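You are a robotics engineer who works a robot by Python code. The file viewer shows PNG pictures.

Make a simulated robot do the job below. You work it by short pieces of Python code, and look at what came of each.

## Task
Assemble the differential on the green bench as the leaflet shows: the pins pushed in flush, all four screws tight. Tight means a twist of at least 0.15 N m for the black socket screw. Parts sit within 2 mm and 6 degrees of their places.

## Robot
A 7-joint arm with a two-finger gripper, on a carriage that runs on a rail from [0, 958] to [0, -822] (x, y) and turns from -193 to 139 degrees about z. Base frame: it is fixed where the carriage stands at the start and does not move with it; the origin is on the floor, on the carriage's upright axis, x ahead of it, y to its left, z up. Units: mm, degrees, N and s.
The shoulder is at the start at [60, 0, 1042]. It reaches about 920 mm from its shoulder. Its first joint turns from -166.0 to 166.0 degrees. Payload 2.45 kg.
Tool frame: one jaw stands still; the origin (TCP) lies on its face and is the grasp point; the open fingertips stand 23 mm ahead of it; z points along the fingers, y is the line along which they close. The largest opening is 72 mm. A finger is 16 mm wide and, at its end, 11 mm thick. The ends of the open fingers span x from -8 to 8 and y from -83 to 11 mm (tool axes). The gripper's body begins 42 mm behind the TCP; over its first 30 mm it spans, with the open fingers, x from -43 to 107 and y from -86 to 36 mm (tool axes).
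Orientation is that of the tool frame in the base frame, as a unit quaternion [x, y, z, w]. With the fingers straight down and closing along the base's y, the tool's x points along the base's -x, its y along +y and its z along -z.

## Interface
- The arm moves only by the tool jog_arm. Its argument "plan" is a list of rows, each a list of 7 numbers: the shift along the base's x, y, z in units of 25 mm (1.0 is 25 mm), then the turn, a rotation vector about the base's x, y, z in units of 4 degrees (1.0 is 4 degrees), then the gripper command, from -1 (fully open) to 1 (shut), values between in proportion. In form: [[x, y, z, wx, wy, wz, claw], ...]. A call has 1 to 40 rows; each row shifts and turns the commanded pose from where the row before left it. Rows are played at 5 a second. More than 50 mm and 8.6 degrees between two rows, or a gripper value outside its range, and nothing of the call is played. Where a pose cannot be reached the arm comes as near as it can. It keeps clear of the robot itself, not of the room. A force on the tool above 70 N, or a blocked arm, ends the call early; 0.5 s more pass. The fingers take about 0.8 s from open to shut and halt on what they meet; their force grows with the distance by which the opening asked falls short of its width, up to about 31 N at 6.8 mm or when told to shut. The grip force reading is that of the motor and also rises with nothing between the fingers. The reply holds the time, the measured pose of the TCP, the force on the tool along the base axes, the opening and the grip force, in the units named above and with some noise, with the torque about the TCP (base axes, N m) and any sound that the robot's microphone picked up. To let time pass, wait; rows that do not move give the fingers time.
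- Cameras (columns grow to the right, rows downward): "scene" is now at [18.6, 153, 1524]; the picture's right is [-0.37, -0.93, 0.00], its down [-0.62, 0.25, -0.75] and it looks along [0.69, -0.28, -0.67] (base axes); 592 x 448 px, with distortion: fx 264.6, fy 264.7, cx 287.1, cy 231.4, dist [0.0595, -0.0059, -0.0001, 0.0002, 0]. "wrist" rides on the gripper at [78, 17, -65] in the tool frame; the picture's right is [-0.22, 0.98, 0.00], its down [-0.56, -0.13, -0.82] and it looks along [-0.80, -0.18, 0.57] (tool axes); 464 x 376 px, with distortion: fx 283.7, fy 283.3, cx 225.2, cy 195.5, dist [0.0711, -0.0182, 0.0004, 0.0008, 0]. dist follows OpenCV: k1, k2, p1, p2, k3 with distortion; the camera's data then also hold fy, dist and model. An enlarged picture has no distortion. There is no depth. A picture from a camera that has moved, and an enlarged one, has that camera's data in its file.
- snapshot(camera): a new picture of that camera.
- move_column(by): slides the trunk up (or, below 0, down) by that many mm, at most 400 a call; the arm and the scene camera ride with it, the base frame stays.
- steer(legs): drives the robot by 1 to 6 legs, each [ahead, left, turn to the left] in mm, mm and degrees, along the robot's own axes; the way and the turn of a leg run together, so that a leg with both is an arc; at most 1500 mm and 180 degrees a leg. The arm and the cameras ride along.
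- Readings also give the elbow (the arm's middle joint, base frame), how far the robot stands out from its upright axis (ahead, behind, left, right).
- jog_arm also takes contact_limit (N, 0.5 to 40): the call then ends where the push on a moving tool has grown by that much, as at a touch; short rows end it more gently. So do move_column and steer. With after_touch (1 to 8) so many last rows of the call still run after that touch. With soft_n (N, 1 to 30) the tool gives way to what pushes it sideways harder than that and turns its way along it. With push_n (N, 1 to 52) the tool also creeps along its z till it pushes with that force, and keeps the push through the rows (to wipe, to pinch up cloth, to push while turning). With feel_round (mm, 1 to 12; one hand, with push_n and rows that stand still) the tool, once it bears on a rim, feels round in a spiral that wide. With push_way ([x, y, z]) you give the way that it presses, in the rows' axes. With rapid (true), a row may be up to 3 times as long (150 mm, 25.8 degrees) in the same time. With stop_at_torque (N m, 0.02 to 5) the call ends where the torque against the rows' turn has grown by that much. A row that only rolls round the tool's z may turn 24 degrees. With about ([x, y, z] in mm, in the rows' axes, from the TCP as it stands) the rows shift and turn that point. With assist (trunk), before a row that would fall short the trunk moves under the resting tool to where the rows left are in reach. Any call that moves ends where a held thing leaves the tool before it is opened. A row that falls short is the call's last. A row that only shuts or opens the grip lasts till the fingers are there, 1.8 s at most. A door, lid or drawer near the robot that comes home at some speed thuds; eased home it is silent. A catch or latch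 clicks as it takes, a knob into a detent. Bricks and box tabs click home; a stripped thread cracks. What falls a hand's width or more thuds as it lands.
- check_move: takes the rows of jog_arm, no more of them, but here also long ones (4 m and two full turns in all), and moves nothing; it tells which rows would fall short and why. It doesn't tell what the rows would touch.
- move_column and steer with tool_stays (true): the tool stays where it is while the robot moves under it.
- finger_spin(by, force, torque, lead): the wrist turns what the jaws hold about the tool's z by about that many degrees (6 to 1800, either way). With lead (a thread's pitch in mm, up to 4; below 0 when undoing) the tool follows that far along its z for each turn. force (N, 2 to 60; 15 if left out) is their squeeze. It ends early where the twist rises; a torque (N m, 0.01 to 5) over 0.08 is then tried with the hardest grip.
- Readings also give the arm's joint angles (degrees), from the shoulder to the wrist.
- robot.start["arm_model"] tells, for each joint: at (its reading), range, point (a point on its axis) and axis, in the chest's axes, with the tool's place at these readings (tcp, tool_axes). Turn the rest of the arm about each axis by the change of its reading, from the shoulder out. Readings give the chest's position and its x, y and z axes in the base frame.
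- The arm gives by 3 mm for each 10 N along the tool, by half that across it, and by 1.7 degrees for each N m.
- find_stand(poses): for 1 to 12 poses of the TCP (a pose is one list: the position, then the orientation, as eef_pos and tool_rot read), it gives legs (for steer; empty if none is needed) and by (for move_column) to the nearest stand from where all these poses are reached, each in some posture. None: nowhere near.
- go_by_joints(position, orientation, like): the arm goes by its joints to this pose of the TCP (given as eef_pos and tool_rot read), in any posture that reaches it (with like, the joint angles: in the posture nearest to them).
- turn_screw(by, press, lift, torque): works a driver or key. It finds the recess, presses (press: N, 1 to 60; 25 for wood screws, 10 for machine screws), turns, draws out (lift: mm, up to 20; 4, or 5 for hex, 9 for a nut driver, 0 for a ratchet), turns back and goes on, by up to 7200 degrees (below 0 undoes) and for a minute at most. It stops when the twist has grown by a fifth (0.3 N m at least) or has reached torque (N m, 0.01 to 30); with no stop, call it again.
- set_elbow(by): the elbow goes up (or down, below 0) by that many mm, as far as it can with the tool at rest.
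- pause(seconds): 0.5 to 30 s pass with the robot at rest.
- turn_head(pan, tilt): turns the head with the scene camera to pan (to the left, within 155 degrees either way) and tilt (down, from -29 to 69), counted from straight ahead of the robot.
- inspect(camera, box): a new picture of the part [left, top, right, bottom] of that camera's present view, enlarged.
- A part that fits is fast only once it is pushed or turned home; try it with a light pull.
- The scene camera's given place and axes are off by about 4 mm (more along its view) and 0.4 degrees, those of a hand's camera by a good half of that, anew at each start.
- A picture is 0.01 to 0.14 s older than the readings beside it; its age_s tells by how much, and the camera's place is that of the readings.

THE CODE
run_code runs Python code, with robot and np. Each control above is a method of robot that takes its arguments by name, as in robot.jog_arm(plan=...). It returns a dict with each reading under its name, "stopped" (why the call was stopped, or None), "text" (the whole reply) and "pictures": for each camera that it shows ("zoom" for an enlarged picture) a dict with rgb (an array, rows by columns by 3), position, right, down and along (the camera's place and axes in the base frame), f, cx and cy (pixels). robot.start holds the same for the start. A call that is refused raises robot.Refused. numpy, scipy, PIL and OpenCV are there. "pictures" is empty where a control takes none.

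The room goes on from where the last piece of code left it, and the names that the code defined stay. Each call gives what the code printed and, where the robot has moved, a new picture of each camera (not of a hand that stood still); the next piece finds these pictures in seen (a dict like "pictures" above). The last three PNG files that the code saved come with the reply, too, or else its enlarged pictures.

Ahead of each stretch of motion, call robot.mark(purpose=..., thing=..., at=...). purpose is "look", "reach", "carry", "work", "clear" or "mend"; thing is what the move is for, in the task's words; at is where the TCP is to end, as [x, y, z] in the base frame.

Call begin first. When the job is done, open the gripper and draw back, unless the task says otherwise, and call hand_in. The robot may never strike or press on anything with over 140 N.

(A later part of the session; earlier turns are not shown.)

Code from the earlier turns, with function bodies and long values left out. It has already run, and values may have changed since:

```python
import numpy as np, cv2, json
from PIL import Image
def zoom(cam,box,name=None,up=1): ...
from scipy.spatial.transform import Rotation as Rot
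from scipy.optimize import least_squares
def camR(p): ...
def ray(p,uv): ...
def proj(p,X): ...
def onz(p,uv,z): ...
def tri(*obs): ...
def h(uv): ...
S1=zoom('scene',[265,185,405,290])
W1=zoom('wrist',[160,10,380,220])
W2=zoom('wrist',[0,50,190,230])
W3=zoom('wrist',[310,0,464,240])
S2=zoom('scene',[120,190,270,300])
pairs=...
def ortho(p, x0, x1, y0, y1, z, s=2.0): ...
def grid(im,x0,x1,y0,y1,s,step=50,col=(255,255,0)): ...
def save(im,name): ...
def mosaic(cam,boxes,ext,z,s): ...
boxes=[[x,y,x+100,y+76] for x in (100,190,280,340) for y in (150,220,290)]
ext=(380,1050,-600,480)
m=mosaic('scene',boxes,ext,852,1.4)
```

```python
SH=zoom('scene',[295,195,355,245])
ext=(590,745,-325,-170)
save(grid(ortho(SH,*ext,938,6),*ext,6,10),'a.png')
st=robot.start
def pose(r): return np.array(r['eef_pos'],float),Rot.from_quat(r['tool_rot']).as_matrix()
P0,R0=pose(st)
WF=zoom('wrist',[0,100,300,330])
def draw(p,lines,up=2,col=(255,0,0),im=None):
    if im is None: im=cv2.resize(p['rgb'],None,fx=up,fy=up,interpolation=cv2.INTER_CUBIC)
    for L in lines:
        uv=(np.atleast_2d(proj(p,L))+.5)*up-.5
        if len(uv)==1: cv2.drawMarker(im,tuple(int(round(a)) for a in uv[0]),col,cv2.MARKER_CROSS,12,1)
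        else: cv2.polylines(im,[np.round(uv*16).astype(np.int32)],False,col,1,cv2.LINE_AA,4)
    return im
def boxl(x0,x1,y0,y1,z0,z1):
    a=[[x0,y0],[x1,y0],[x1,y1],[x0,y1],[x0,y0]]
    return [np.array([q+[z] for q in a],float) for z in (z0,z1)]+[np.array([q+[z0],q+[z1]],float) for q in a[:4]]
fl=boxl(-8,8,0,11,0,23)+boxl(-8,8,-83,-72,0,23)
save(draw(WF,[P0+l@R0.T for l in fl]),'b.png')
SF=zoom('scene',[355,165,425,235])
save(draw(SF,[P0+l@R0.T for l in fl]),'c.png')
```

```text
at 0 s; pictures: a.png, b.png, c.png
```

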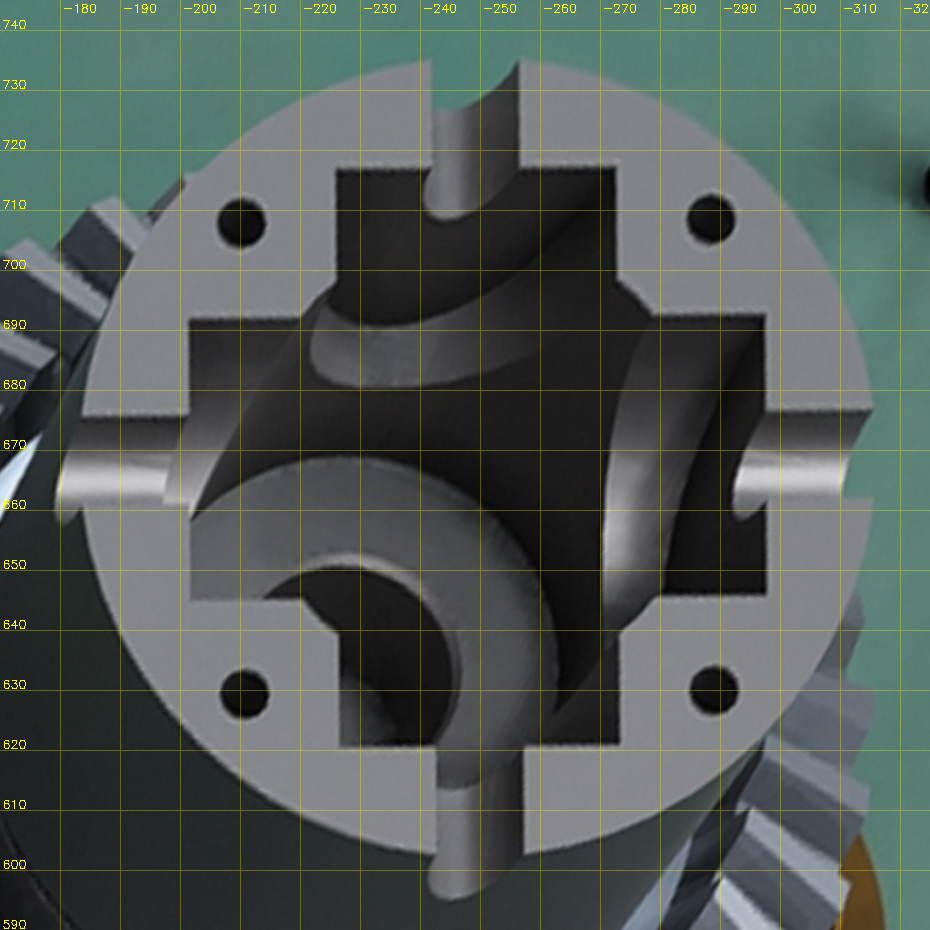

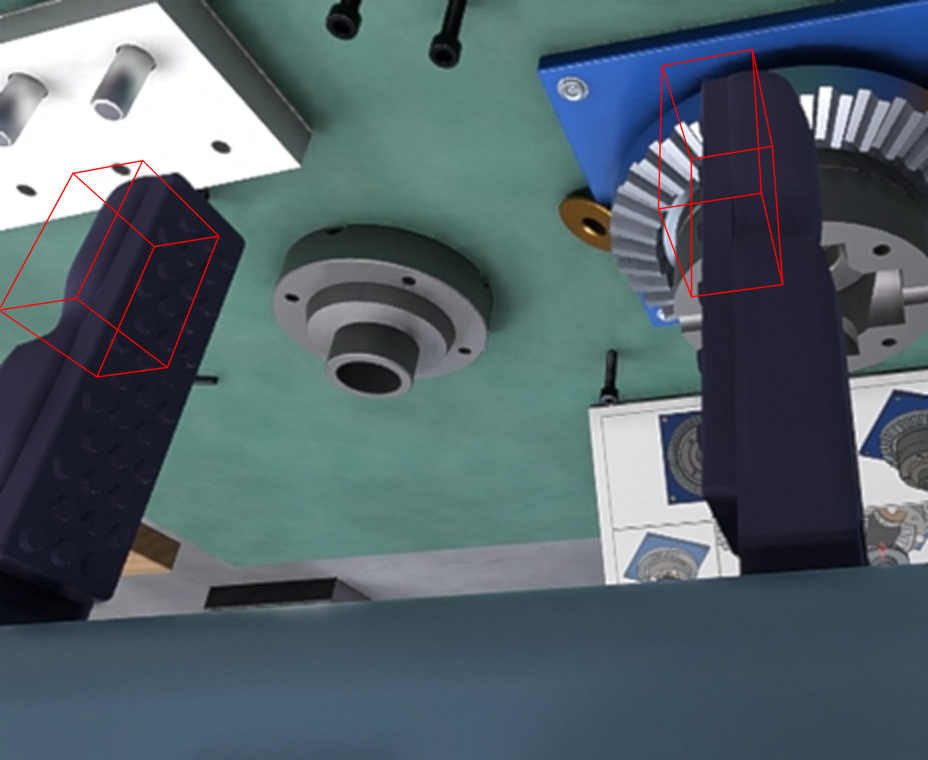

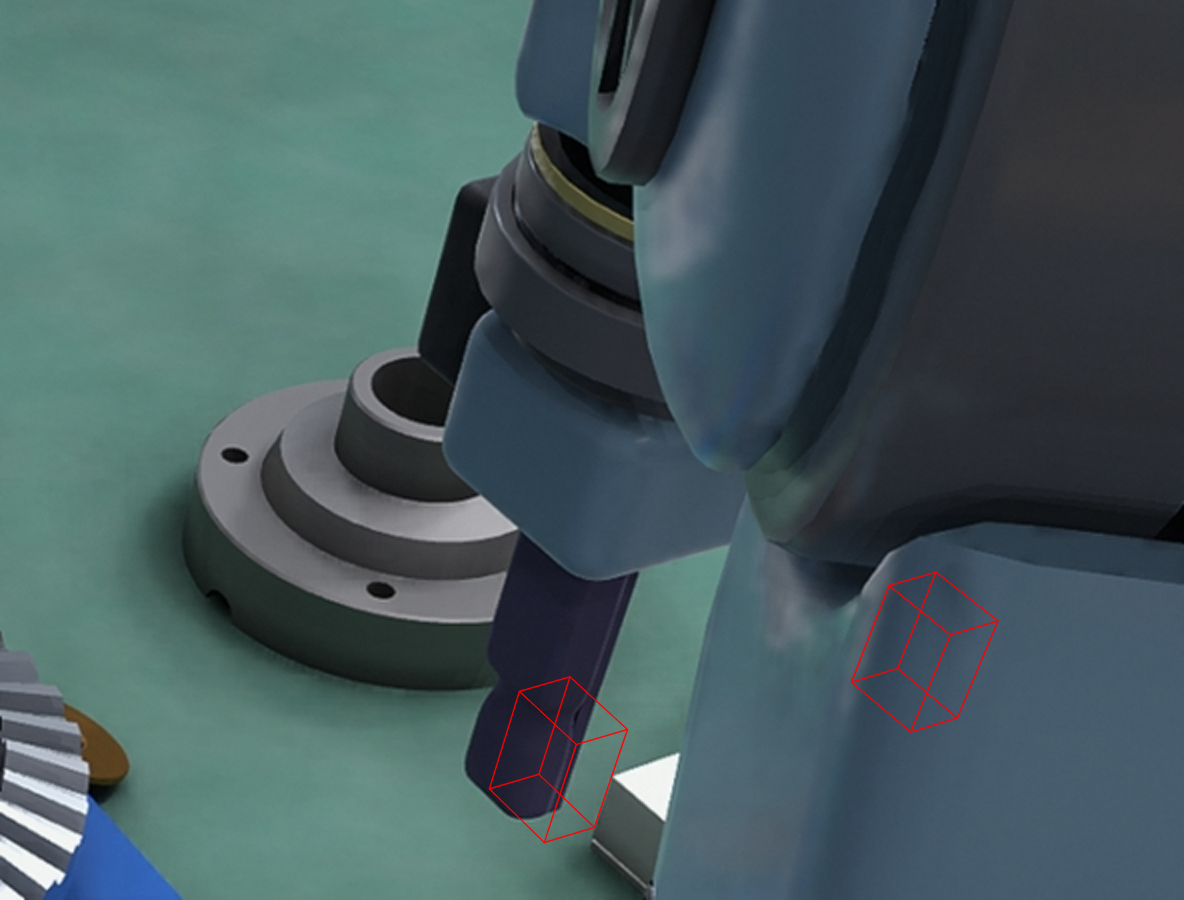

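```python
def bright(im,g=0.5): return (255*(im/255.)**g).astype(np.uint8)
def big(p,up=2,g=1): return bright(cv2.resize(p['rgb'],None,fx=up,fy=up,interpolation=cv2.INTER_CUBIC),g)
FA=zoom('wrist',[15,142,95,207]); FB=zoom('wrist',[210,108,290,173]); FC=zoom('wrist',[0,200,120,300]);FD=zoom('wrist',[200,200,320,300])
save(big(FA,2,.5),'a.png');save(big(FB,2,.5),'b.png');save(np.hstack([big(FC,2,.45),big(FD,2,.45)]),'c.png')
w=robot.start['pictures']['wrist']
print(R0.T@(w['position']-P0), (camR(w)@R0).round(4).tolist())
for i in range(4):
    r=robot.snapshot(camera='wrist'); print(r['text'], r['pictures']['wrist']['position'], r['pictures']['wrist']['along'].tolist())
```

```text
[ 76.8   18.87 -64.34] [[-0.2176, 0.976, -0.0025], [-0.559, -0.1267, -0.8194], [-0.8001, -0.1769, 0.5732]]
taken [ 294.2 -224.1 1201.7] [0.8001, -0.1781, -0.5729]
taken [ 294.2 -224.1 1201.7] [0.8001, -0.1781, -0.5729]
taken [ 294.2 -224.1 1201.7] [0.8001, -0.1781, -0.5729]
taken [ 294.2 -224.1 1201.7] [0.8001, -0.1781, -0.5729]
at 0 s; pictures: a.png, b.png, c.png
```

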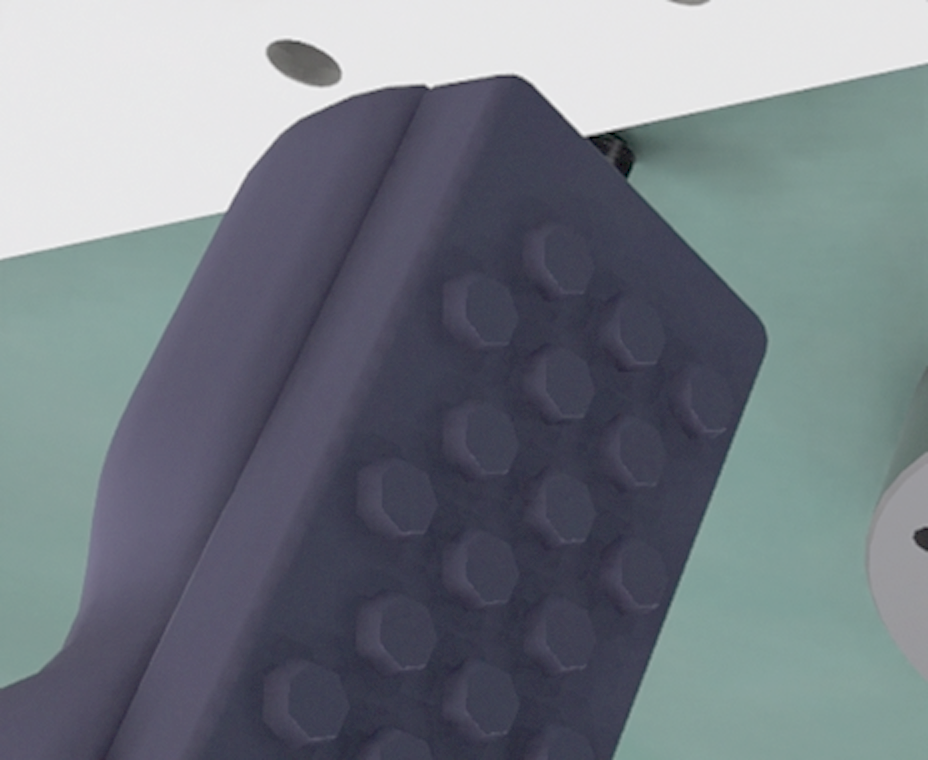

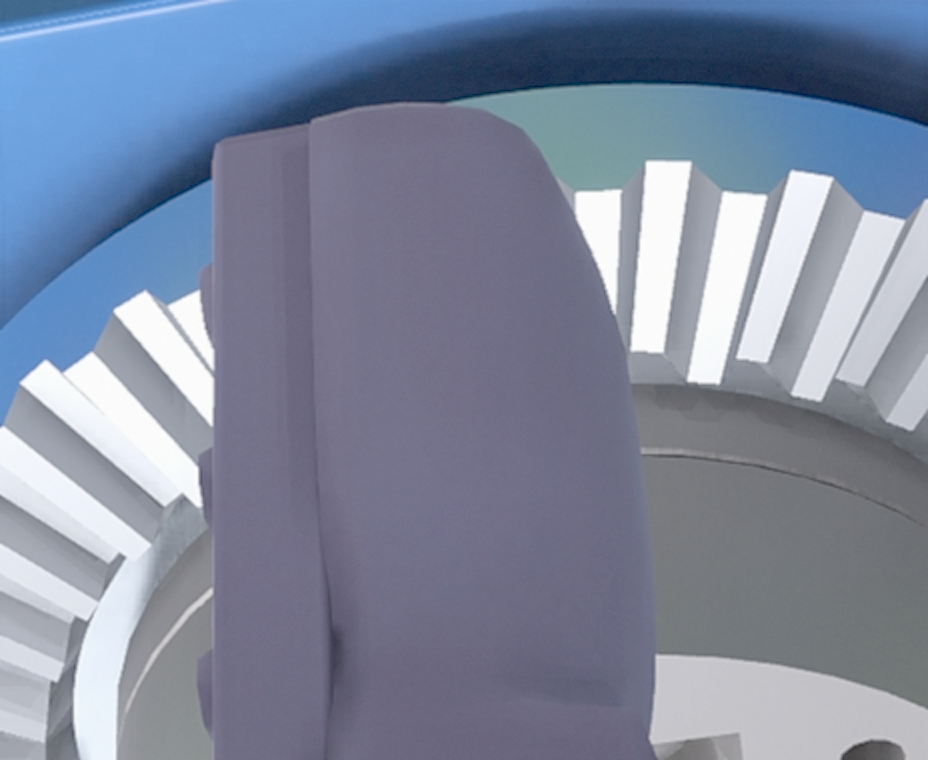

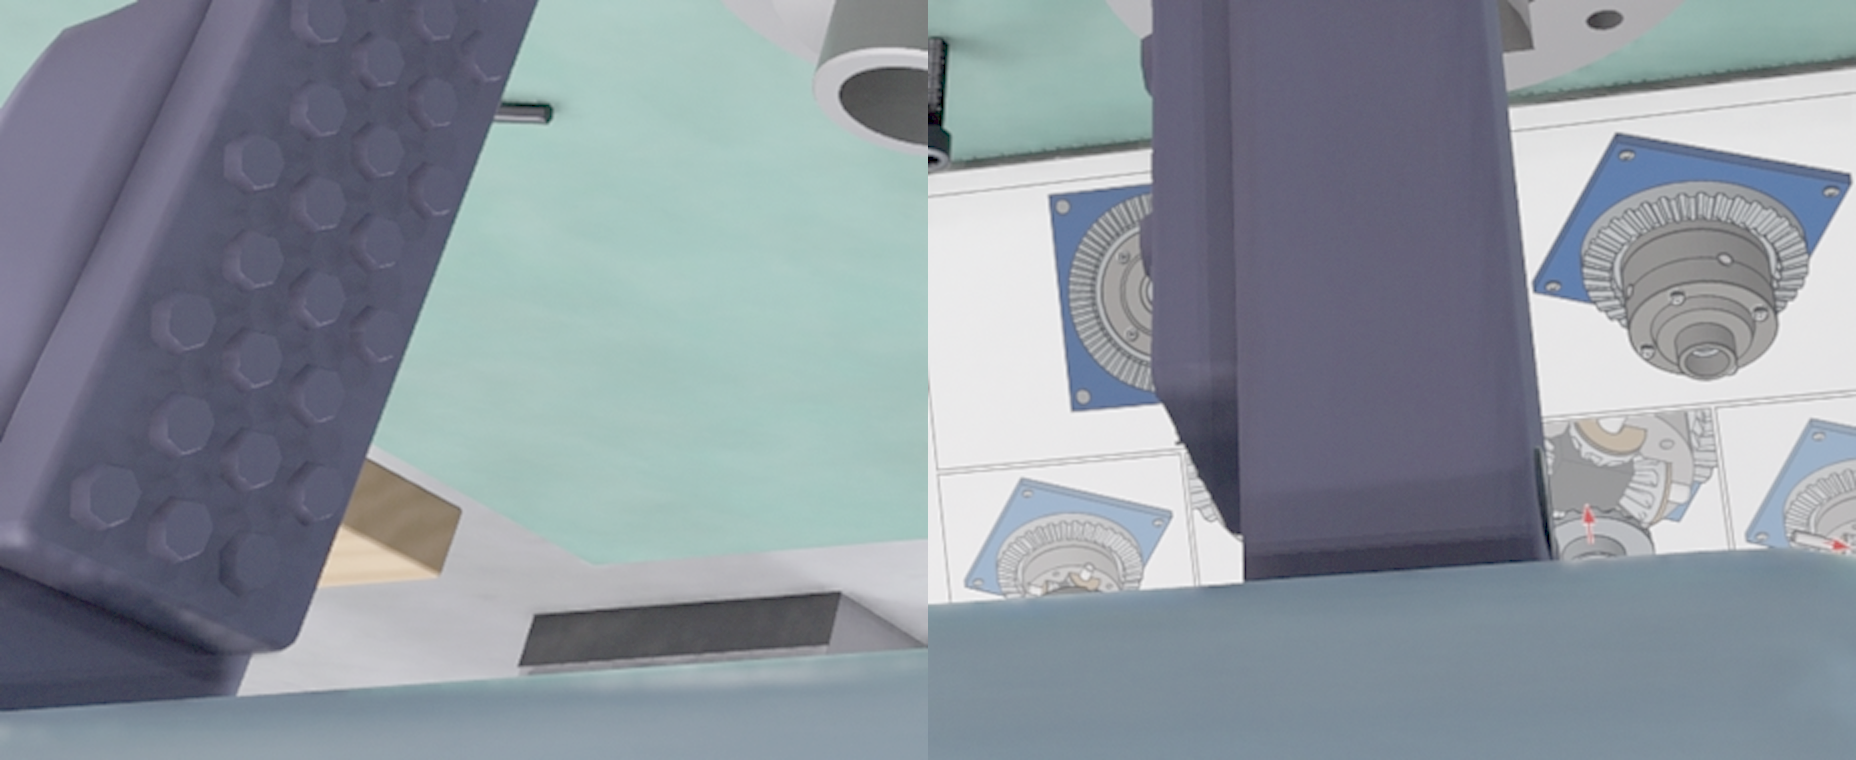

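```python
CAM_T=np.array([78.,17,-65]); CAM_R=camR(w)@np.diag([-1,1,-1.])   # first guess; rows = cam axes in tool
Rt=np.array(robot.start['arm_model']['tool_axes']).T
print(Rt)
CAM_R=camR(w)@Rt; print(CAM_R.round(4).tolist())
def toolcam(p,t,R):
    q=dict(p); q['position']=np.array(t); q['right'],q['down'],q['along']=R; return q
def linedist(p,A,B,uv):
    a,b=proj(p,np.array([A,B],float)); d=(b-a)/np.linalg.norm(b-a); e=np.array(uv)-a
    return d[0]*e[1]-d[1]*e[0]
def res(x):
    t=CAM_T+x[:3]; R=CAM_R@Rot.from_rotvec(np.radians(x[3:6])).as_matrix(); op=71.6+x[6]; hw=8+x[7]; b=0.3
    a=toolcam(FA,t,R);bq=toolcam(FB,t,R);c=toolcam(FC,t,R);d=toolcam(FD,t,R)
    r=list(proj(a,[hw,-op-b,23])-h((517,70)))+list(proj(a,[-hw,-op-b,23])-h((773,327)))+list(proj(bq,[hw,b,23])-h((214,143)))
    r+=[linedist(a,[-hw,-op-b,23],[-hw,-op-b,0],h((612,759))),linedist(c,[-hw,-op-b,23],[-hw,-op-b,0],h((300,630))),linedist(bq,[hw,b,23],[hw,b,0],h((213,759))),linedist(d,[hw,b,23],[hw,b,0],h((1155-928,385)))]
    return np.r_[np.array(r)/2,x[:3]/2.5,x[3:6]/.25,x[6]/.4,x[7]/.3]
s=least_squares(res,np.zeros(8)); print(s.x,s.fun)
p=zoom('scene',[240,217,274,243],'a.png',2); SW1=p
p=zoom('wrist',[355,145,415,195],'b.png',2); WW1=p
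```

```text
[[-1.  0.  0.]
 [ 0.  1.  0.]
 [-0.  0. -1.]]
[[-0.2171, 0.9761, -0.0002], [-0.5594, -0.1246, -0.8195], [-0.7999, -0.1778, 0.5731]]
[ 0.77 -1.83  1.8  -0.25 -0.06  0.12  0.13 -0.47] [ 0.35 -0.42 -0.36  0.76 -0.42 -0.33 -0.21  0.49  0.26 -0.1   0.31 -0.73  0.72 -1.01 -0.25  0.47  0.33 -1.58]
at 0 s; pictures: a.png, b.png
```

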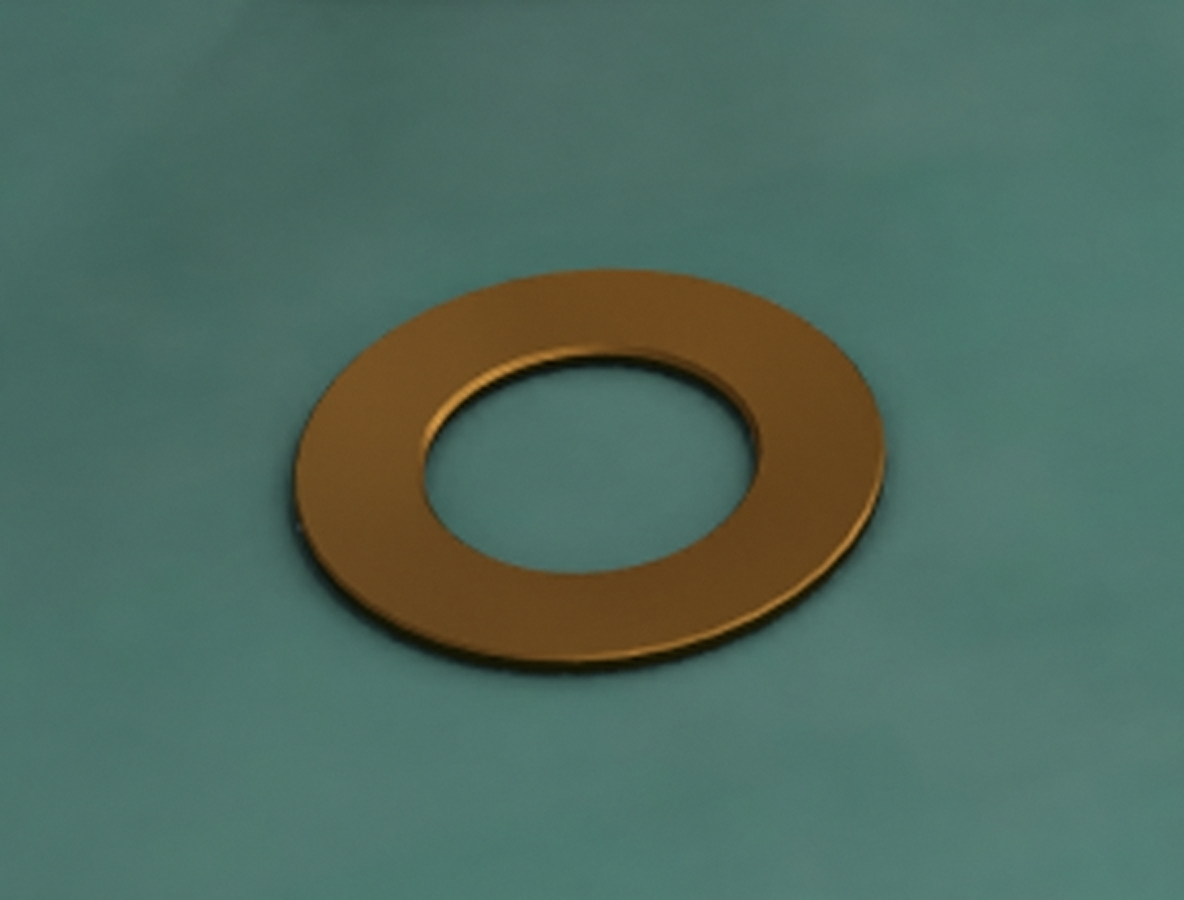

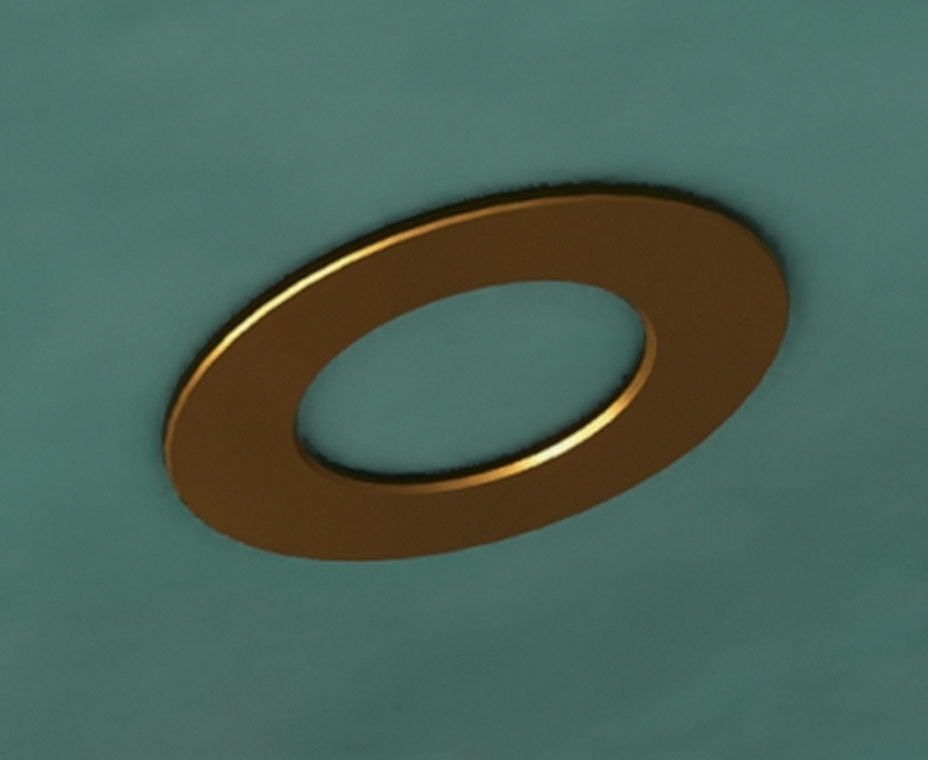

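```python
AM=robot.start['arm_model']
AP=np.array(AM['point']);AA=np.array(AM['axis']);AA/=np.linalg.norm(AA,axis=1)[:,None];AQ=np.array(AM['at']);ARNG=np.array(AM['range'])
def fk(q,chest=(0,0,1042),head=0,all=False):
    R=np.eye(3);t=np.zeros(3);pts=[]
    for i in range(7):
        pts.append(R@AP[i]+t)
        Ri=Rot.from_rotvec(AA[i]*np.radians(q[i]-AQ[i])).as_matrix()
        t=t+R@(AP[i]-Ri@AP[i]);R=R@Ri
    H=Rot.from_euler('z',head,degrees=True).as_matrix()
    P=H@(R@np.array(AM['tcp'])+t)+chest; RR=H@R@Rt
    if all: return P,RR,np.array(pts)@H.T+chest
    return P,RR
for q4 in (2,5,10,15,20,30,45):
    q=AQ.copy();q[3]=q4;P,R,pts=fk(q,all=True);print(q4,np.linalg.norm(pts[5]-pts[1]))
def Rtool(yaw=0,tilt=0,roll=0):
    # yaw: heading of the direction from camera side to fingers (0: camera towards robot); tilt>0: fingers swing to the camera side (camera up)
    return Rot.from_euler('z',yaw,degrees=True).as_matrix()@Rot.from_euler('y',tilt,degrees=True).as_matrix()@Rot.from_euler('x',roll,degrees=True).as_matrix()@np.diag([-1.,1,-1])
def quat(R): return Rot.from_matrix(R).as_quat().tolist()
print(Rtool(0,45))
for pos,yaw,tilt in [((767,12,875),0,0),((975-16,130,868),180,45),((975-18,130,866),180,55),((975-20,130,863),180,65),((975-16,130,868),0,-45),((855-16,284,868),180,45),((818-16,78,868),180,45)]:
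    r=robot.find_stand(poses=[list(pos)+quat(Rtool(yaw,tilt))]); print(pos,yaw,tilt,r['text'])
print(r)
```

```text
2 731.2230681114966
5 732.6517520659423
10 733.9305300821403
15 733.8294038243395
20 732.3485729020989
30 725.2622111199723
45 704.4462268485124
[[-0.71  0.   -0.71]
 [ 0.    1.    0.  ]
 [ 0.71  0.   -0.71]]
(767, 12, 875) 0 0 legs: None
by: None
(959, 130, 868) 180 45 legs: None
by: None
(957, 130, 866) 180 55 legs: None
by: None
(955, 130, 863) 180 65 legs: None
by: None
(959, 130, 868) 0 -45 legs: None
by: None
(839, 284, 868) 180 45 legs: [[0.0, 224.8, 0.0]]
by: 0.0
(802, 78, 868) 180 45 legs: []
by: 0.0
{'stopped': None, 'text': 'legs: []\nby: 0.0', 'legs': [], 'by': 0.0, 'pictures': {}}
at 0 s; pictures: scene, wrist
```

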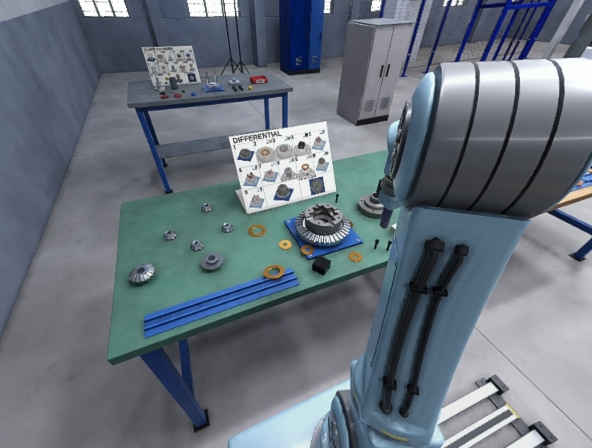

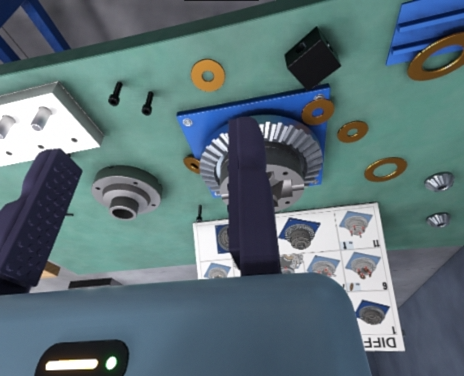

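```python
def rows_to(P0,R0,P1,R1,n,g=-1):
    d=(np.array(P1,float)-P0)/25/n; w=np.degrees(Rot.from_matrix(R1@R0.T).as_rotvec())/4/n
    return [list(d)+list(w)+[g]]*n
for pos,R in [((767,12,875),Rtool(0,0)),((740,12,875),Rtool(0,0)),((760,12,875),Rtool(0,0)),((780,12,875),Rtool(0,0)),((735,-23,875),Rtool(90,0)),((669,-214,938),Rtool(0,0)),((704,-249,938),Rtool(-90,0))]:
    r=robot.check_move(plan=rows_to(P0,R0,pos,R,10)); print(pos,r['text'],'\n')
for tilt in (45,55,65,75):
  for x in (900,930,945,960,975):
    R=Rtool(0,-tilt); pos=np.array([x,0,862])-23*R[:,2]
    r=robot.check_move(plan=rows_to(P0,R0,pos,R,1)); print(tilt,x,r['text'])
```

```text
(767, 12, 875) every row is in reach 

(740, 12, 875) every row is in reach 

(760, 12, 875) every row is in reach 

(780, 12, 875) every row is in reach 

(735, -23, 875) every row is in reach 

(669, -214, 938) every row is in reach 

(704, -249, 938) every row is in reach 

45 900 every row is in reach
45 930 every row is in reach
45 945 would fall short: row 1 (row 1: the arm is stretched; short by 7.0 mm and 1.0 degrees; no clear posture reaches the last pose from here; with assist the robot looks for a place from which the rows are in reach)
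45 960 would fall short: row 1 (row 1: the arm is stretched; short by 29.0 mm and 2.0 degrees; no clear posture reaches the last pose from here; with assist the robot looks for a place from which the rows are in reach)
45 975 would fall short: row 1 (row 1: the arm is stretched; short by 52.0 mm and 3.0 degrees; no clear posture reaches the last pose from here; with assist the robot looks for a place from which the rows are in reach)
55 900 every row is in reach
55 930 every row is in reach
55 945 every row is in reach
55 960 every row is in reach
55 975 would fall short: row 1 (row 1: the arm is stretched; short by 19.0 mm and 2.0 degrees; no clear posture reaches the last pose from here; with assist the robot looks for a place from which the rows are in reach)
65 900 every row is in reach
65 930 every row is in reach
65 945 every row is in reach
65 960 every row is in reach
65 975 every row is in reach
75 900 every row is in reach
75 930 every row is in reach
75 945 every row is in reach
75 960 every row is in reach
75 975 every row is in reach
at 0 s; pictures: scene, wrist
```

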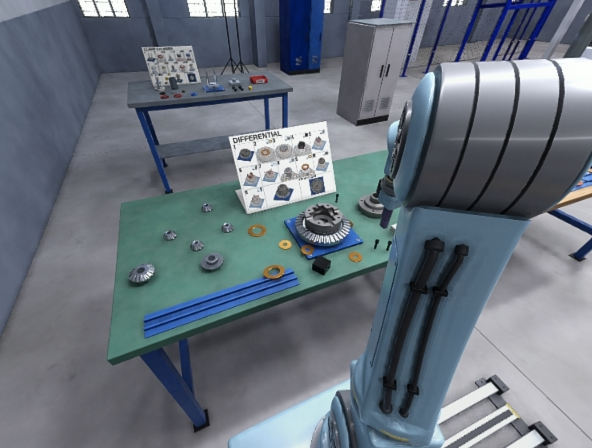

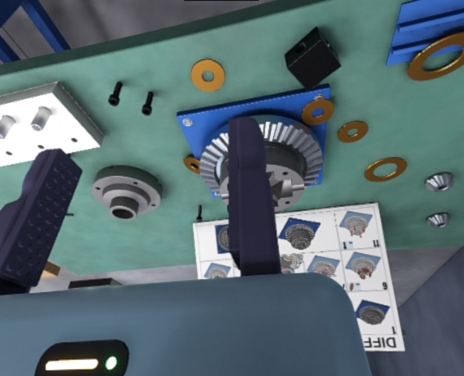

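```python
from scipy.spatial.transform import Slerp
NOM_T=np.array([78.,17,-65]); NOM_R=CAM_R.copy()
CAL={'dt':np.array([0.77,-1.83,1.8]),'dr':np.array([-0.25,-0.06,0.12])}
LOG=[]; ST={'g':-1.0}
def gcmd(op): return float(np.clip(1-2*op/72.0,-1,1))
def tcp_from_cam(p):
    R=camR(p).T@NOM_R; return np.array(p['position'])-R@NOM_T,R
def now():
    p=robot.snapshot(camera='wrist')['pictures']['wrist']; return tcp_from_cam(p)
def fixcam(p):
    P,R=tcp_from_cam(p); q=dict(p); q['P']=P;q['R']=R;q['raw']={k:p[k] for k in('position','right','down','along')}
    q['position']=P+R@(NOM_T+CAL['dt']); C=NOM_R@Rot.from_rotvec(np.radians(CAL['dr'])).as_matrix()@R.T
    q['right'],q['down'],q['along']=C; return q
def refix(p):
    q=dict(p);q.update(p.get('raw',{}));return fixcam(q)
def wz(box,name=None,g=1,up=2):
    p=fixcam(zoom('wrist',box))
    if name: save(big(p,up,g),name)
    return p
def wfull(): return fixcam(robot.snapshot(camera='wrist')['pictures']['wrist'])
def rep(r):
    P,R=now(); LOG.append((r,P,R))
    ex=[l for l in r['text'].split('\n') if l.split(':')[0] not in('time','eef_pos','tool_rot','ft_force','torque','opening','grasp_force','joint angles','elbow','trunk travel left (down, up)','robot x, y, heading','stands out','chest position','chest axes','head pan, tilt')]
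    print('t',r.get('time'),'P',P,'eef',r.get('eef_pos'),'F',r.get('ft_force'),'T',r.get('torque'),'op',r.get('opening'),'gf',r.get('grasp_force'),'q',r.get('joint angles'),'stop',r['stopped'],ex)
    return r
def path(P0,R0,g0,wps,v=30,w=7,ramp=2.5,blend=40):
    # wps: list of (P,R,g); returns list of (P,R,g) per row
    Ps=[np.array(P0,float)]+[np.array(a[0],float) for a in wps]; Rs=[R0]+[a[1] for a in wps]; gs=[g0]+[a[2] for a in wps]
    seg=[max(np.linalg.norm(Ps[i+1]-Ps[i])/v,np.degrees(Rot.from_matrix(Rs[i+1]@Rs[i].T).magnitude())/w,1e-3) for i in range(len(wps))]
    S=np.r_[0,np.cumsum(seg)]; T=S[-1]; sl=Slerp(S,Rot.from_matrix(np.array(Rs))); Ps=np.array(Ps)
    n=max(1,int(np.ceil(T+min(ramp,T*1.0)))); 
    k=np.arange(n)+.5; vel=np.minimum(1,np.minimum(k,n-k)/max(min(ramp,n/2),.5)); s=np.cumsum(vel)/vel.sum()*T
    out=[]
    for si in s:
        hw=min(blend/v,si,T-si); hw=max(hw,0); u=np.clip(si+np.linspace(-hw,hw,9),0,T)
        P=np.array([np.interp(u,S,Ps[:,j]).mean() for j in range(3)]); R=sl(u).mean().as_matrix()
        out.append((P,R,float(np.interp(si,S,gs))))
    return out
def torows(P0,R0,pts):
    rows=[]
    for P,R,g in pts:
        rows.append([float(a) for a in list((P-P0)/25)+list(np.degrees(Rot.from_matrix(R@R0.T).as_rotvec())/4)+[np.clip(g,-1,1)]]); P0,R0=P,R
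    return rows
def go(wps,v=30,w=7,ramp=2.5,blend=40,hold=0,check=False,start=None,**kw):
    P0,R0=start if start is not None else now()
    W=[];g=ST['g'];R=R0
    for a in wps:
        R=a[1] if len(a)>1 and a[1] is not None else R
        g=a[2] if len(a)>2 and a[2] is not None else g
        W.append((a[0],R,g))
    pts=path(P0,R0,ST['g'],W,v,w,ramp,blend); pts+= [pts[-1]]*hold
    rows=torows(P0,R0,pts)
    if check:
        print(len(rows),robot.check_move(plan=rows[:40])['text']); return pts
    for i in range(0,len(rows),40):
        r=robot.jog_arm(plan=rows[i:i+40],**kw); ST['g']=g
        if r['stopped']: break
    rep(r); P,R=LOG[-1][1:]
    print('  err',P-W[-1][0],np.degrees(Rot.from_matrix(R@W[-1][1].T).as_rotvec()))
    return r
def grip(g,n=2,**kw):
    r=robot.jog_arm(plan=[[0,0,0,0,0,0,g]]*n,**kw); ST['g']=g; return rep(r)
ST['g']=-1
wp=[((600,-90,1060),Rtool(),gcmd(45)),((760,14,945),Rtool(),gcmd(28))]
go(wp,check=True)
robot.mark(purpose='reach',thing='first large washer',at=[766,14,875])
r=go(wp)
```

```text
20 every row is in reach
t 4.4 P [761.58  13.65 942.71] eef [761.8, 12.9, 945.4] F [1.5, 0.1, 1.0] T [0.0, -0.01, 0.01] op 27.9 gf 0.0 q [-4.5, 64.0, -10.5, 43.8, -15.3, 86.6, -28.4] stop None ["joints allow a turn about the tool's z of: [230.0, -160.0]"]
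  err [ 1.58 -0.35 -2.29] [0.03 0.06 0.16]
at 4 s; pictures: scene, wrist
```

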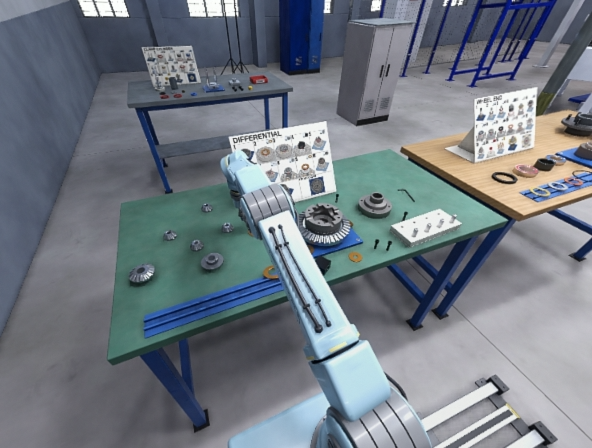

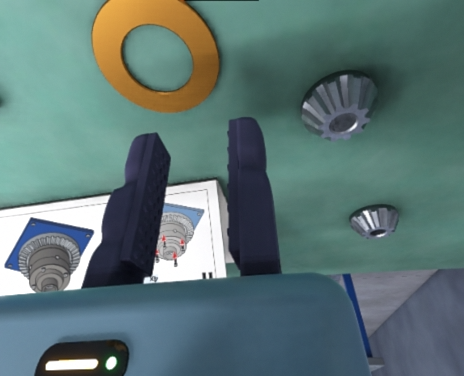

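```python
print(r['text'])
print(fk(r['joint angles'])[0], fk(robot.start['joint angles'])[0])
for c,p in seen.items(): print(c,p['position'],p['along'].tolist(),p['age_s'])
S3=zoom('scene',[345,180,470,260],'a.png',2)
WP1=wz([295,62,385,145],'b.png',.7)
WW2=wz([80,0,230,120],'c.png')
WP2=wz([340,190,410,250])
```

```text
time: 4.4
eef_pos: [761.8, 12.9, 945.4]
tool_rot: [0.0, 1.0, 0.0, 0.0]
ft_force: [1.5, 0.1, 1.0]
torque: [0.0, -0.01, 0.01]
opening: 27.9
grasp_force: 0.0
joint angles: [-4.5, 64.0, -10.5, 43.8, -15.3, 86.6, -28.4]
elbow: [440.0, 24.3, 1185.7]
joints allow a turn about the tool's z of: [230.0, -160.0]
trunk travel left (down, up): [-525.0, 65.0]
robot x, y, heading: [-0.9, 0.3, -0.0]
stands out: [822.0, 228.0, 1168.0, 1032.0]
chest position: [1.3, -0.8, 1041.4]
chest axes: [[1.0, 0.0, 0.0], [0.0, 1.0, 0.0], [0.0, 0.0, 1.0]]
head pan, tilt: [-21.9, 41.7]
[761.23  12.46 944.91] [ 371.75 -242.34 1138.33]
scene [  18.7  153.  1524. ] [0.6927, -0.2788, -0.6652] 0.025
wrist [ 683.6   30.4 1007.8] [0.7998, -0.1753, -0.574] 0.033
at 4 s; pictures: a.png, b.png, c.png
```

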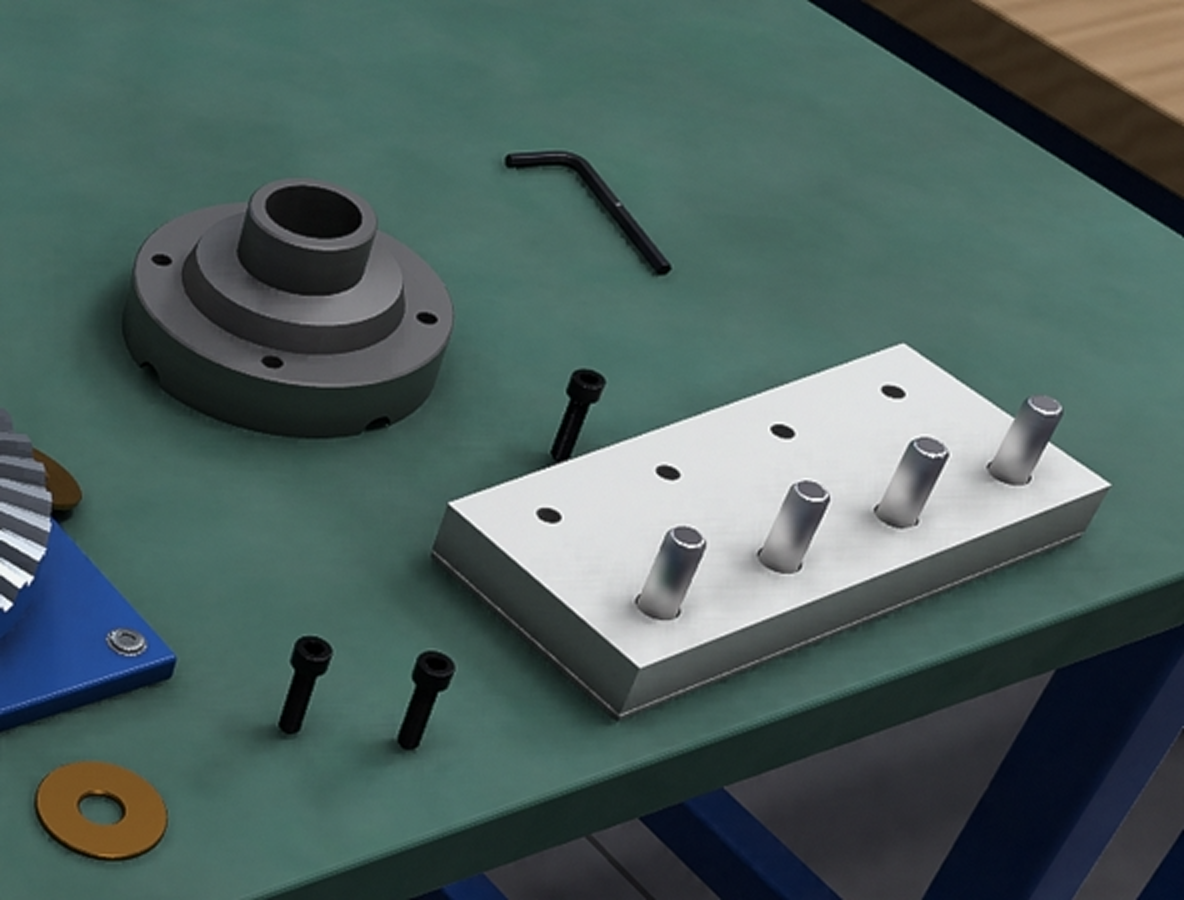

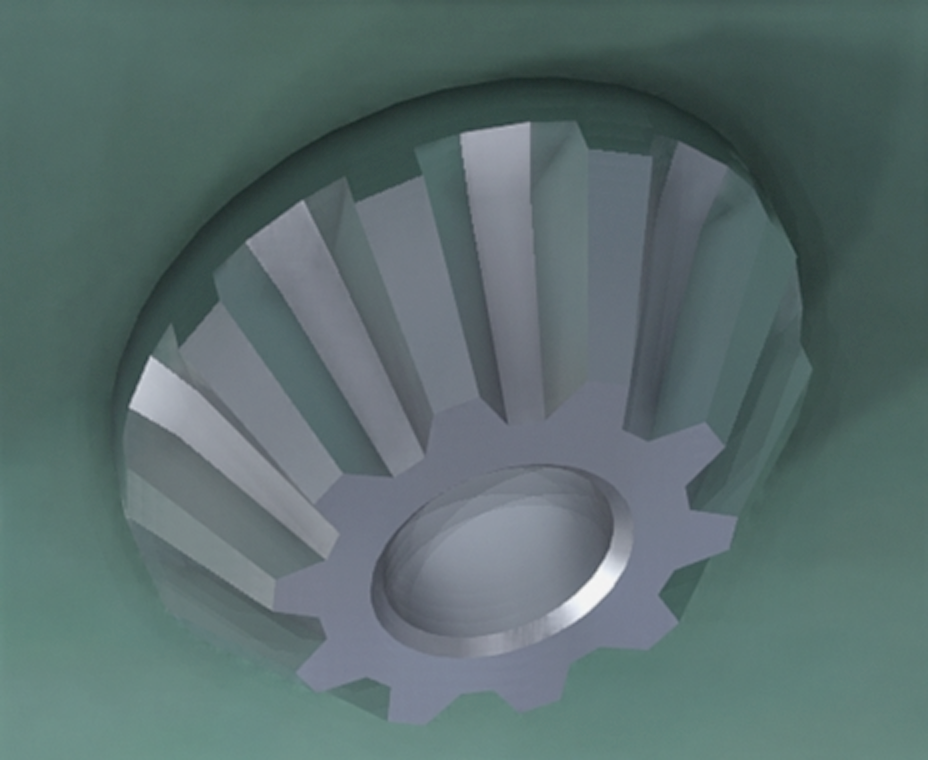

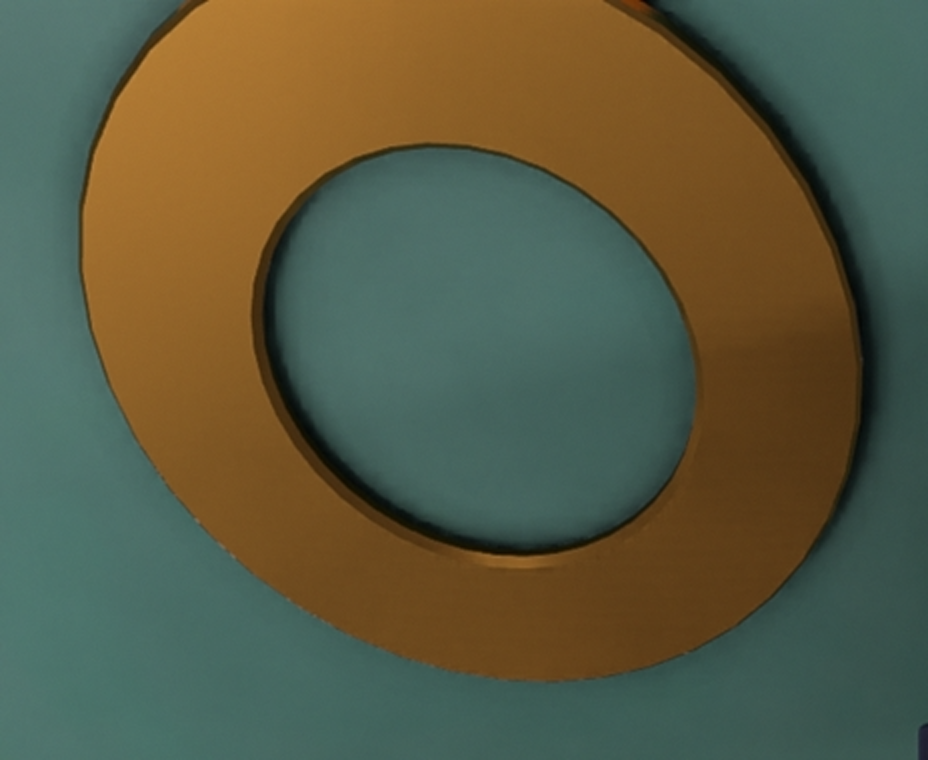

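```python
from scipy.ndimage import map_coordinates, gaussian_filter
def circ(c,r,n=(0,0,1),a0=0,a1=360,N=72,ref=None):
    n=np.array(n,float);n/=np.linalg.norm(n)
    u=np.array(ref if ref is not None else ([1,0,0] if abs(n[0])<.9 else [0,0,1]),float);u-=n*(u@n);u/=np.linalg.norm(u);v=np.cross(n,u)
    a=np.radians(np.linspace(a0,a1,N)); return np.array(c,float)+r*(np.cos(a)[:,None]*u+np.sin(a)[:,None]*v)
def seg(A,B,N=12): return np.linspace(np.array(A,float),np.array(B,float),N)
def orange(im):
    f=im.astype(float)+3; return (f[...,0]-f[...,1])/(f[...,0]+f[...,1])
def contour_pts(F,level,minlen=60):
    m=(F>level).astype(np.uint8); cs,_=cv2.findContours(m,cv2.RETR_LIST,cv2.CHAIN_APPROX_NONE); H,W=F.shape; out=[]
    gy,gx=np.gradient(F)
    for c in cs:
        c=c[:,0].astype(float)
        if len(c)<minlen: continue
        c=c[(c[:,0]>1)&(c[:,1]>1)&(c[:,0]<W-2)&(c[:,1]<H-2)]
        if len(c)<10: continue
        for _ in range(3):
            f=map_coordinates(F,c.T[::-1],order=1)-level; g=np.c_[map_coordinates(gx,c.T[::-1],order=1),map_coordinates(gy,c.T[::-1],order=1)]
            c=c-np.clip(g*(f/((g*g).sum(1)+1e-9))[:,None],-.6,.6)
        out.append(c)
    return sorted(out,key=lambda c:-len(c))
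def wcont(p):
    f=gaussian_filter(p['rgb'].astype(float),(.8,.8,0)); return contour_pts(f[...,0]-f[...,1],4)
def fitcircle(X):
    A=np.c_[2*X[:,:2],np.ones(len(X))];s=np.linalg.lstsq(A,(X[:,:2]**2).sum(1),rcond=None)[0];r=np.sqrt(s[2]+s[0]**2+s[1]**2)
    f=lambda x:np.linalg.norm(X[:,:2]-x[:2],axis=1)-x[2]
    o=least_squares(f,[s[0],s[1],r],loss='soft_l1',f_scale=.1); return o.x,round(float(o.fun.std()),2)
for z in (850,853,856):
    for nm,p in (('w1',refix(WW1)),('w2',WW2),('s',SW1)):
        print(z,nm,[fitcircle(onz(p,c,z)) for c in wcont(p)[:2]])
```

```text
850 w1 [(array([763.8 , -25.92,  35.49]), 0.37), (array([763.4 , -26.06,  19.18]), 0.29)]
850 w2 [(array([763.16, -28.45,  34.73]), 0.08), (array([762.78, -28.25,  19.29]), 0.05)]
850 s [(array([769.42, -24.26,  35.49]), 0.24), (array([769.06, -24.16,  19.48]), 0.15)]
853 w1 [(array([759.77, -27.64,  35.19]), 0.37), (array([759.37, -27.77,  19.01]), 0.28)]
853 w2 [(array([761.62, -27.35,  34.07]), 0.08), (array([761.25, -27.16,  18.92]), 0.05)]
853 s [(array([766.08, -23.47,  35.34]), 0.23), (array([765.72, -23.37,  19.39]), 0.15)]
856 w1 [(array([755.73, -29.35,  34.88]), 0.37), (array([755.34, -29.48,  18.85]), 0.28)]
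856 w2 [(array([760.07, -26.26,  33.4 ]), 0.08), (array([759.71, -26.06,  18.55]), 0.04)]
856 s [(array([762.74, -22.68,  35.18]), 0.23), (array([762.38, -22.58,  19.3 ]), 0.15)]
at 4 s; pictures: none, as the robot has not moved
```

```python
def creep(d,step=1.0,lim=3,g=None,hold=0,**kw):
    d=np.array(d,float);n=max(1,int(np.ceil(np.linalg.norm(d)/step))); g=ST['g'] if g is None else g
    rows=[[float(a) for a in d/n/25]+[0,0,0,g]]*n+[[0,0,0,0,0,0,g]]*hold
    r=robot.jog_arm(plan=rows,contact_limit=lim,**kw);ST['g']=g;return rep(r)
r=go([((762,8.5,880),Rtool())],v=20)
r=creep((0,0,-11),1.0,3)
WW3=wz([120,60,280,200],'a.png',.8)
```

```text
t 5.9 P [760.44   8.53 883.56] eef [760.9, 7.3, 883.2] F [-1.3, 0.0, 0.9] T [-0.01, 0.0, -0.04] op 27.9 gf 0.1 q [-3.9, 67.8, -9.4, 46.5, -12.6, 78.3, -25.8] stop None ["joints allow a turn about the tool's z of: [230.0, -160.0]"]
  err [-1.56  0.03  3.56] [ 0.16 -0.01  0.11]
t 8.3 P [759.44   7.63 873.12] eef [758.3, 8.3, 872.7] F [-0.4, -0.3, 1.1] T [-0.01, -0.03, 0.01] op 27.9 gf 0.3 q [-3.9, 68.2, -9.2, 47.4, -12.1, 76.7, -25.2] stop None ["joints allow a turn about the tool's z of: [230.0, -160.0]"]
at 8 s; pictures: scene, wrist, a.png
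```

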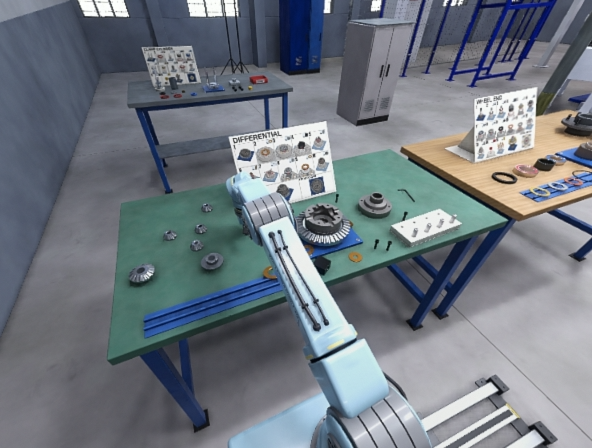

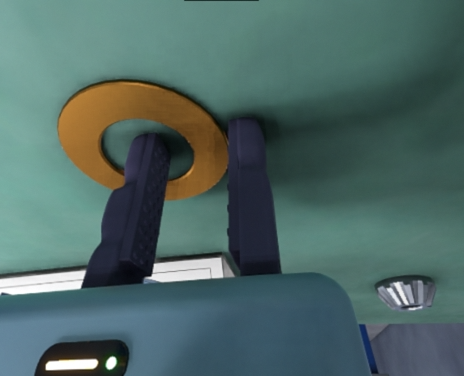

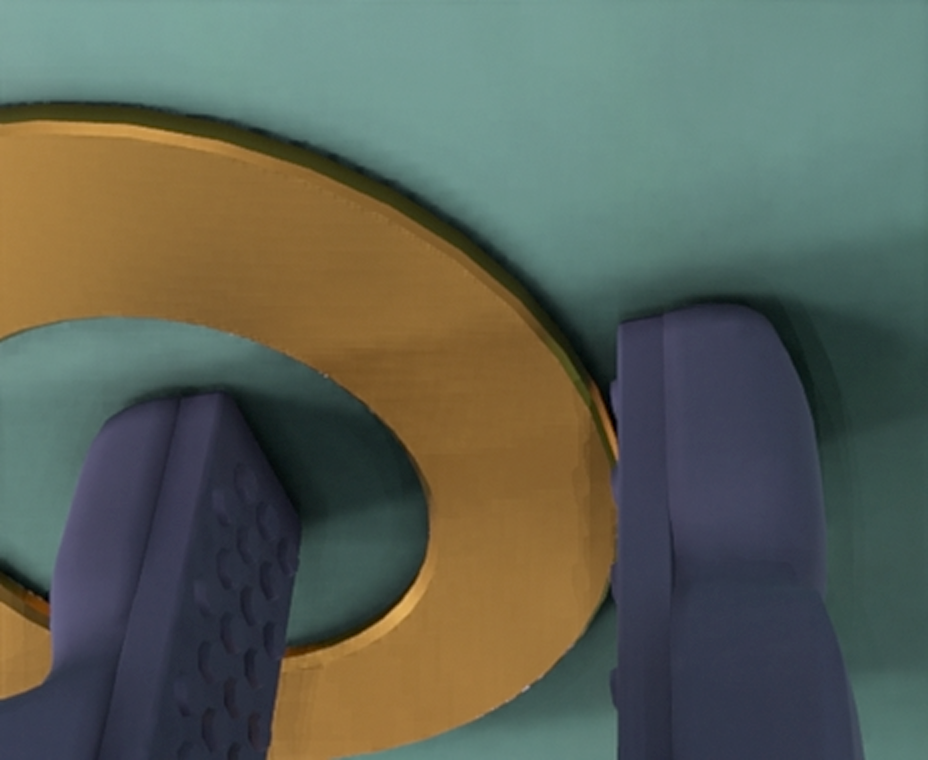

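```python
def edgefit(items,x0,ranges=(8,4,2.5),prior=None,verbose=True,gam=.6):
    # items: list of (pic, fn) ; fn(x)-> list of polylines (N,3)
    G=[]
    for p,fn in items:
        G.append(gaussian_filter(255*(p['rgb']/255.)**gam,(.8,.8,0)))
    x=np.array(x0,float)
    for rg in ranges:
        obs=[]
        for (p,fn),g in zip(items,G):
            H,W=g.shape[:2]; oo=[]
            for L in fn(x):
                uv=proj(p,L); t=np.gradient(uv,axis=0); t/=np.linalg.norm(t,axis=1)[:,None]+1e-9; nrm=np.c_[-t[:,1],t[:,0]]
                s=np.arange(-rg-1,rg+1.01,.25); Q=uv[:,None]+nrm[:,None]*s[None,:,None]
                ok=((Q[...,0]>1)&(Q[...,0]<W-2)&(Q[...,1]>1)&(Q[...,1]<H-2)).all(1)
                if 'mask' in p:
                    ok&=map_coordinates(p['mask'].astype(float),[uv[:,1],uv[:,0]],order=0)>0
                v=sum(np.stack([map_coordinates(g[...,c],[Q[...,1]+k*t[:,1:2],Q[...,0]+k*t[:,0:1]],order=1) for c in range(3)],-1) for k in(-1.5,0,1.5))/3
                d=np.linalg.norm(v[:,4:]-v[:,:-4],axis=2); ss=s[2:-2]; dw=d*np.exp(-.5*(ss/(rg*1.2))**2)
                i=dw.argmax(1); st=d[np.arange(len(i)),i]; ok&=(st>2.0)&(i>0)&(i<len(ss)-1)
                oo.append((uv+nrm*ss[i][:,None],nrm,ok*np.minimum(1,st/6)))
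            obs.append(oo)
        def f(x,pr=True):
            r=[]
            for (p,fn),oo in zip(items,obs):
                for L,(tg,nrm,wt) in zip(fn(x),oo): r.append(((proj(p,L)-tg)*nrm).sum(1)*wt)
            if prior is not None and pr: r.append(np.atleast_1d(prior(x)))
            return np.concatenate(r)
        o=least_squares(f,x,loss='cauchy',f_scale=.8); x=o.x
    if verbose:
        rr=f(x,False); rr=rr[rr!=0]; print('fit',x,'n',len(rr),'med',round(float(np.median(abs(rr))),2))
    return x
def show(p,lines,name,up=2,g=.8,col=(255,0,0)): save(draw(p,lines,up,col,big(p,up,g)),name)
WW3b=wz([50,70,240,215])
def m2(x): return [circ([x[0],x[1],x[2]],x[3],a0=-80,a1=60),circ([x[0],x[1],x[2]],x[4],a0=130,a1=250)]
def m3(x): return [circ([x[0],x[1],x[2]],x[3],a0=-80,a1=-45,N=20),circ([x[0],x[1],x[2]],x[3],a0=5,a1=60),circ([x[0],x[1],x[2]],x[4],a0=110,a1=250)]
x=edgefit([(WW2,m2),(WW3b,m3)],[762,-27.8,851.5,34.4,19.2],(12,6,3))
show(WW3b,m3(x)+[circ([x[0],x[1],x[2]-2],x[3],a0=120,a1=250)],'a.png');show(WW2,m2(x),'b.png')
```

```text
fit [762.62 -28.36 851.86  33.75  20.08] n 293 med 0.74
at 8 s; pictures: a.png, b.png
```

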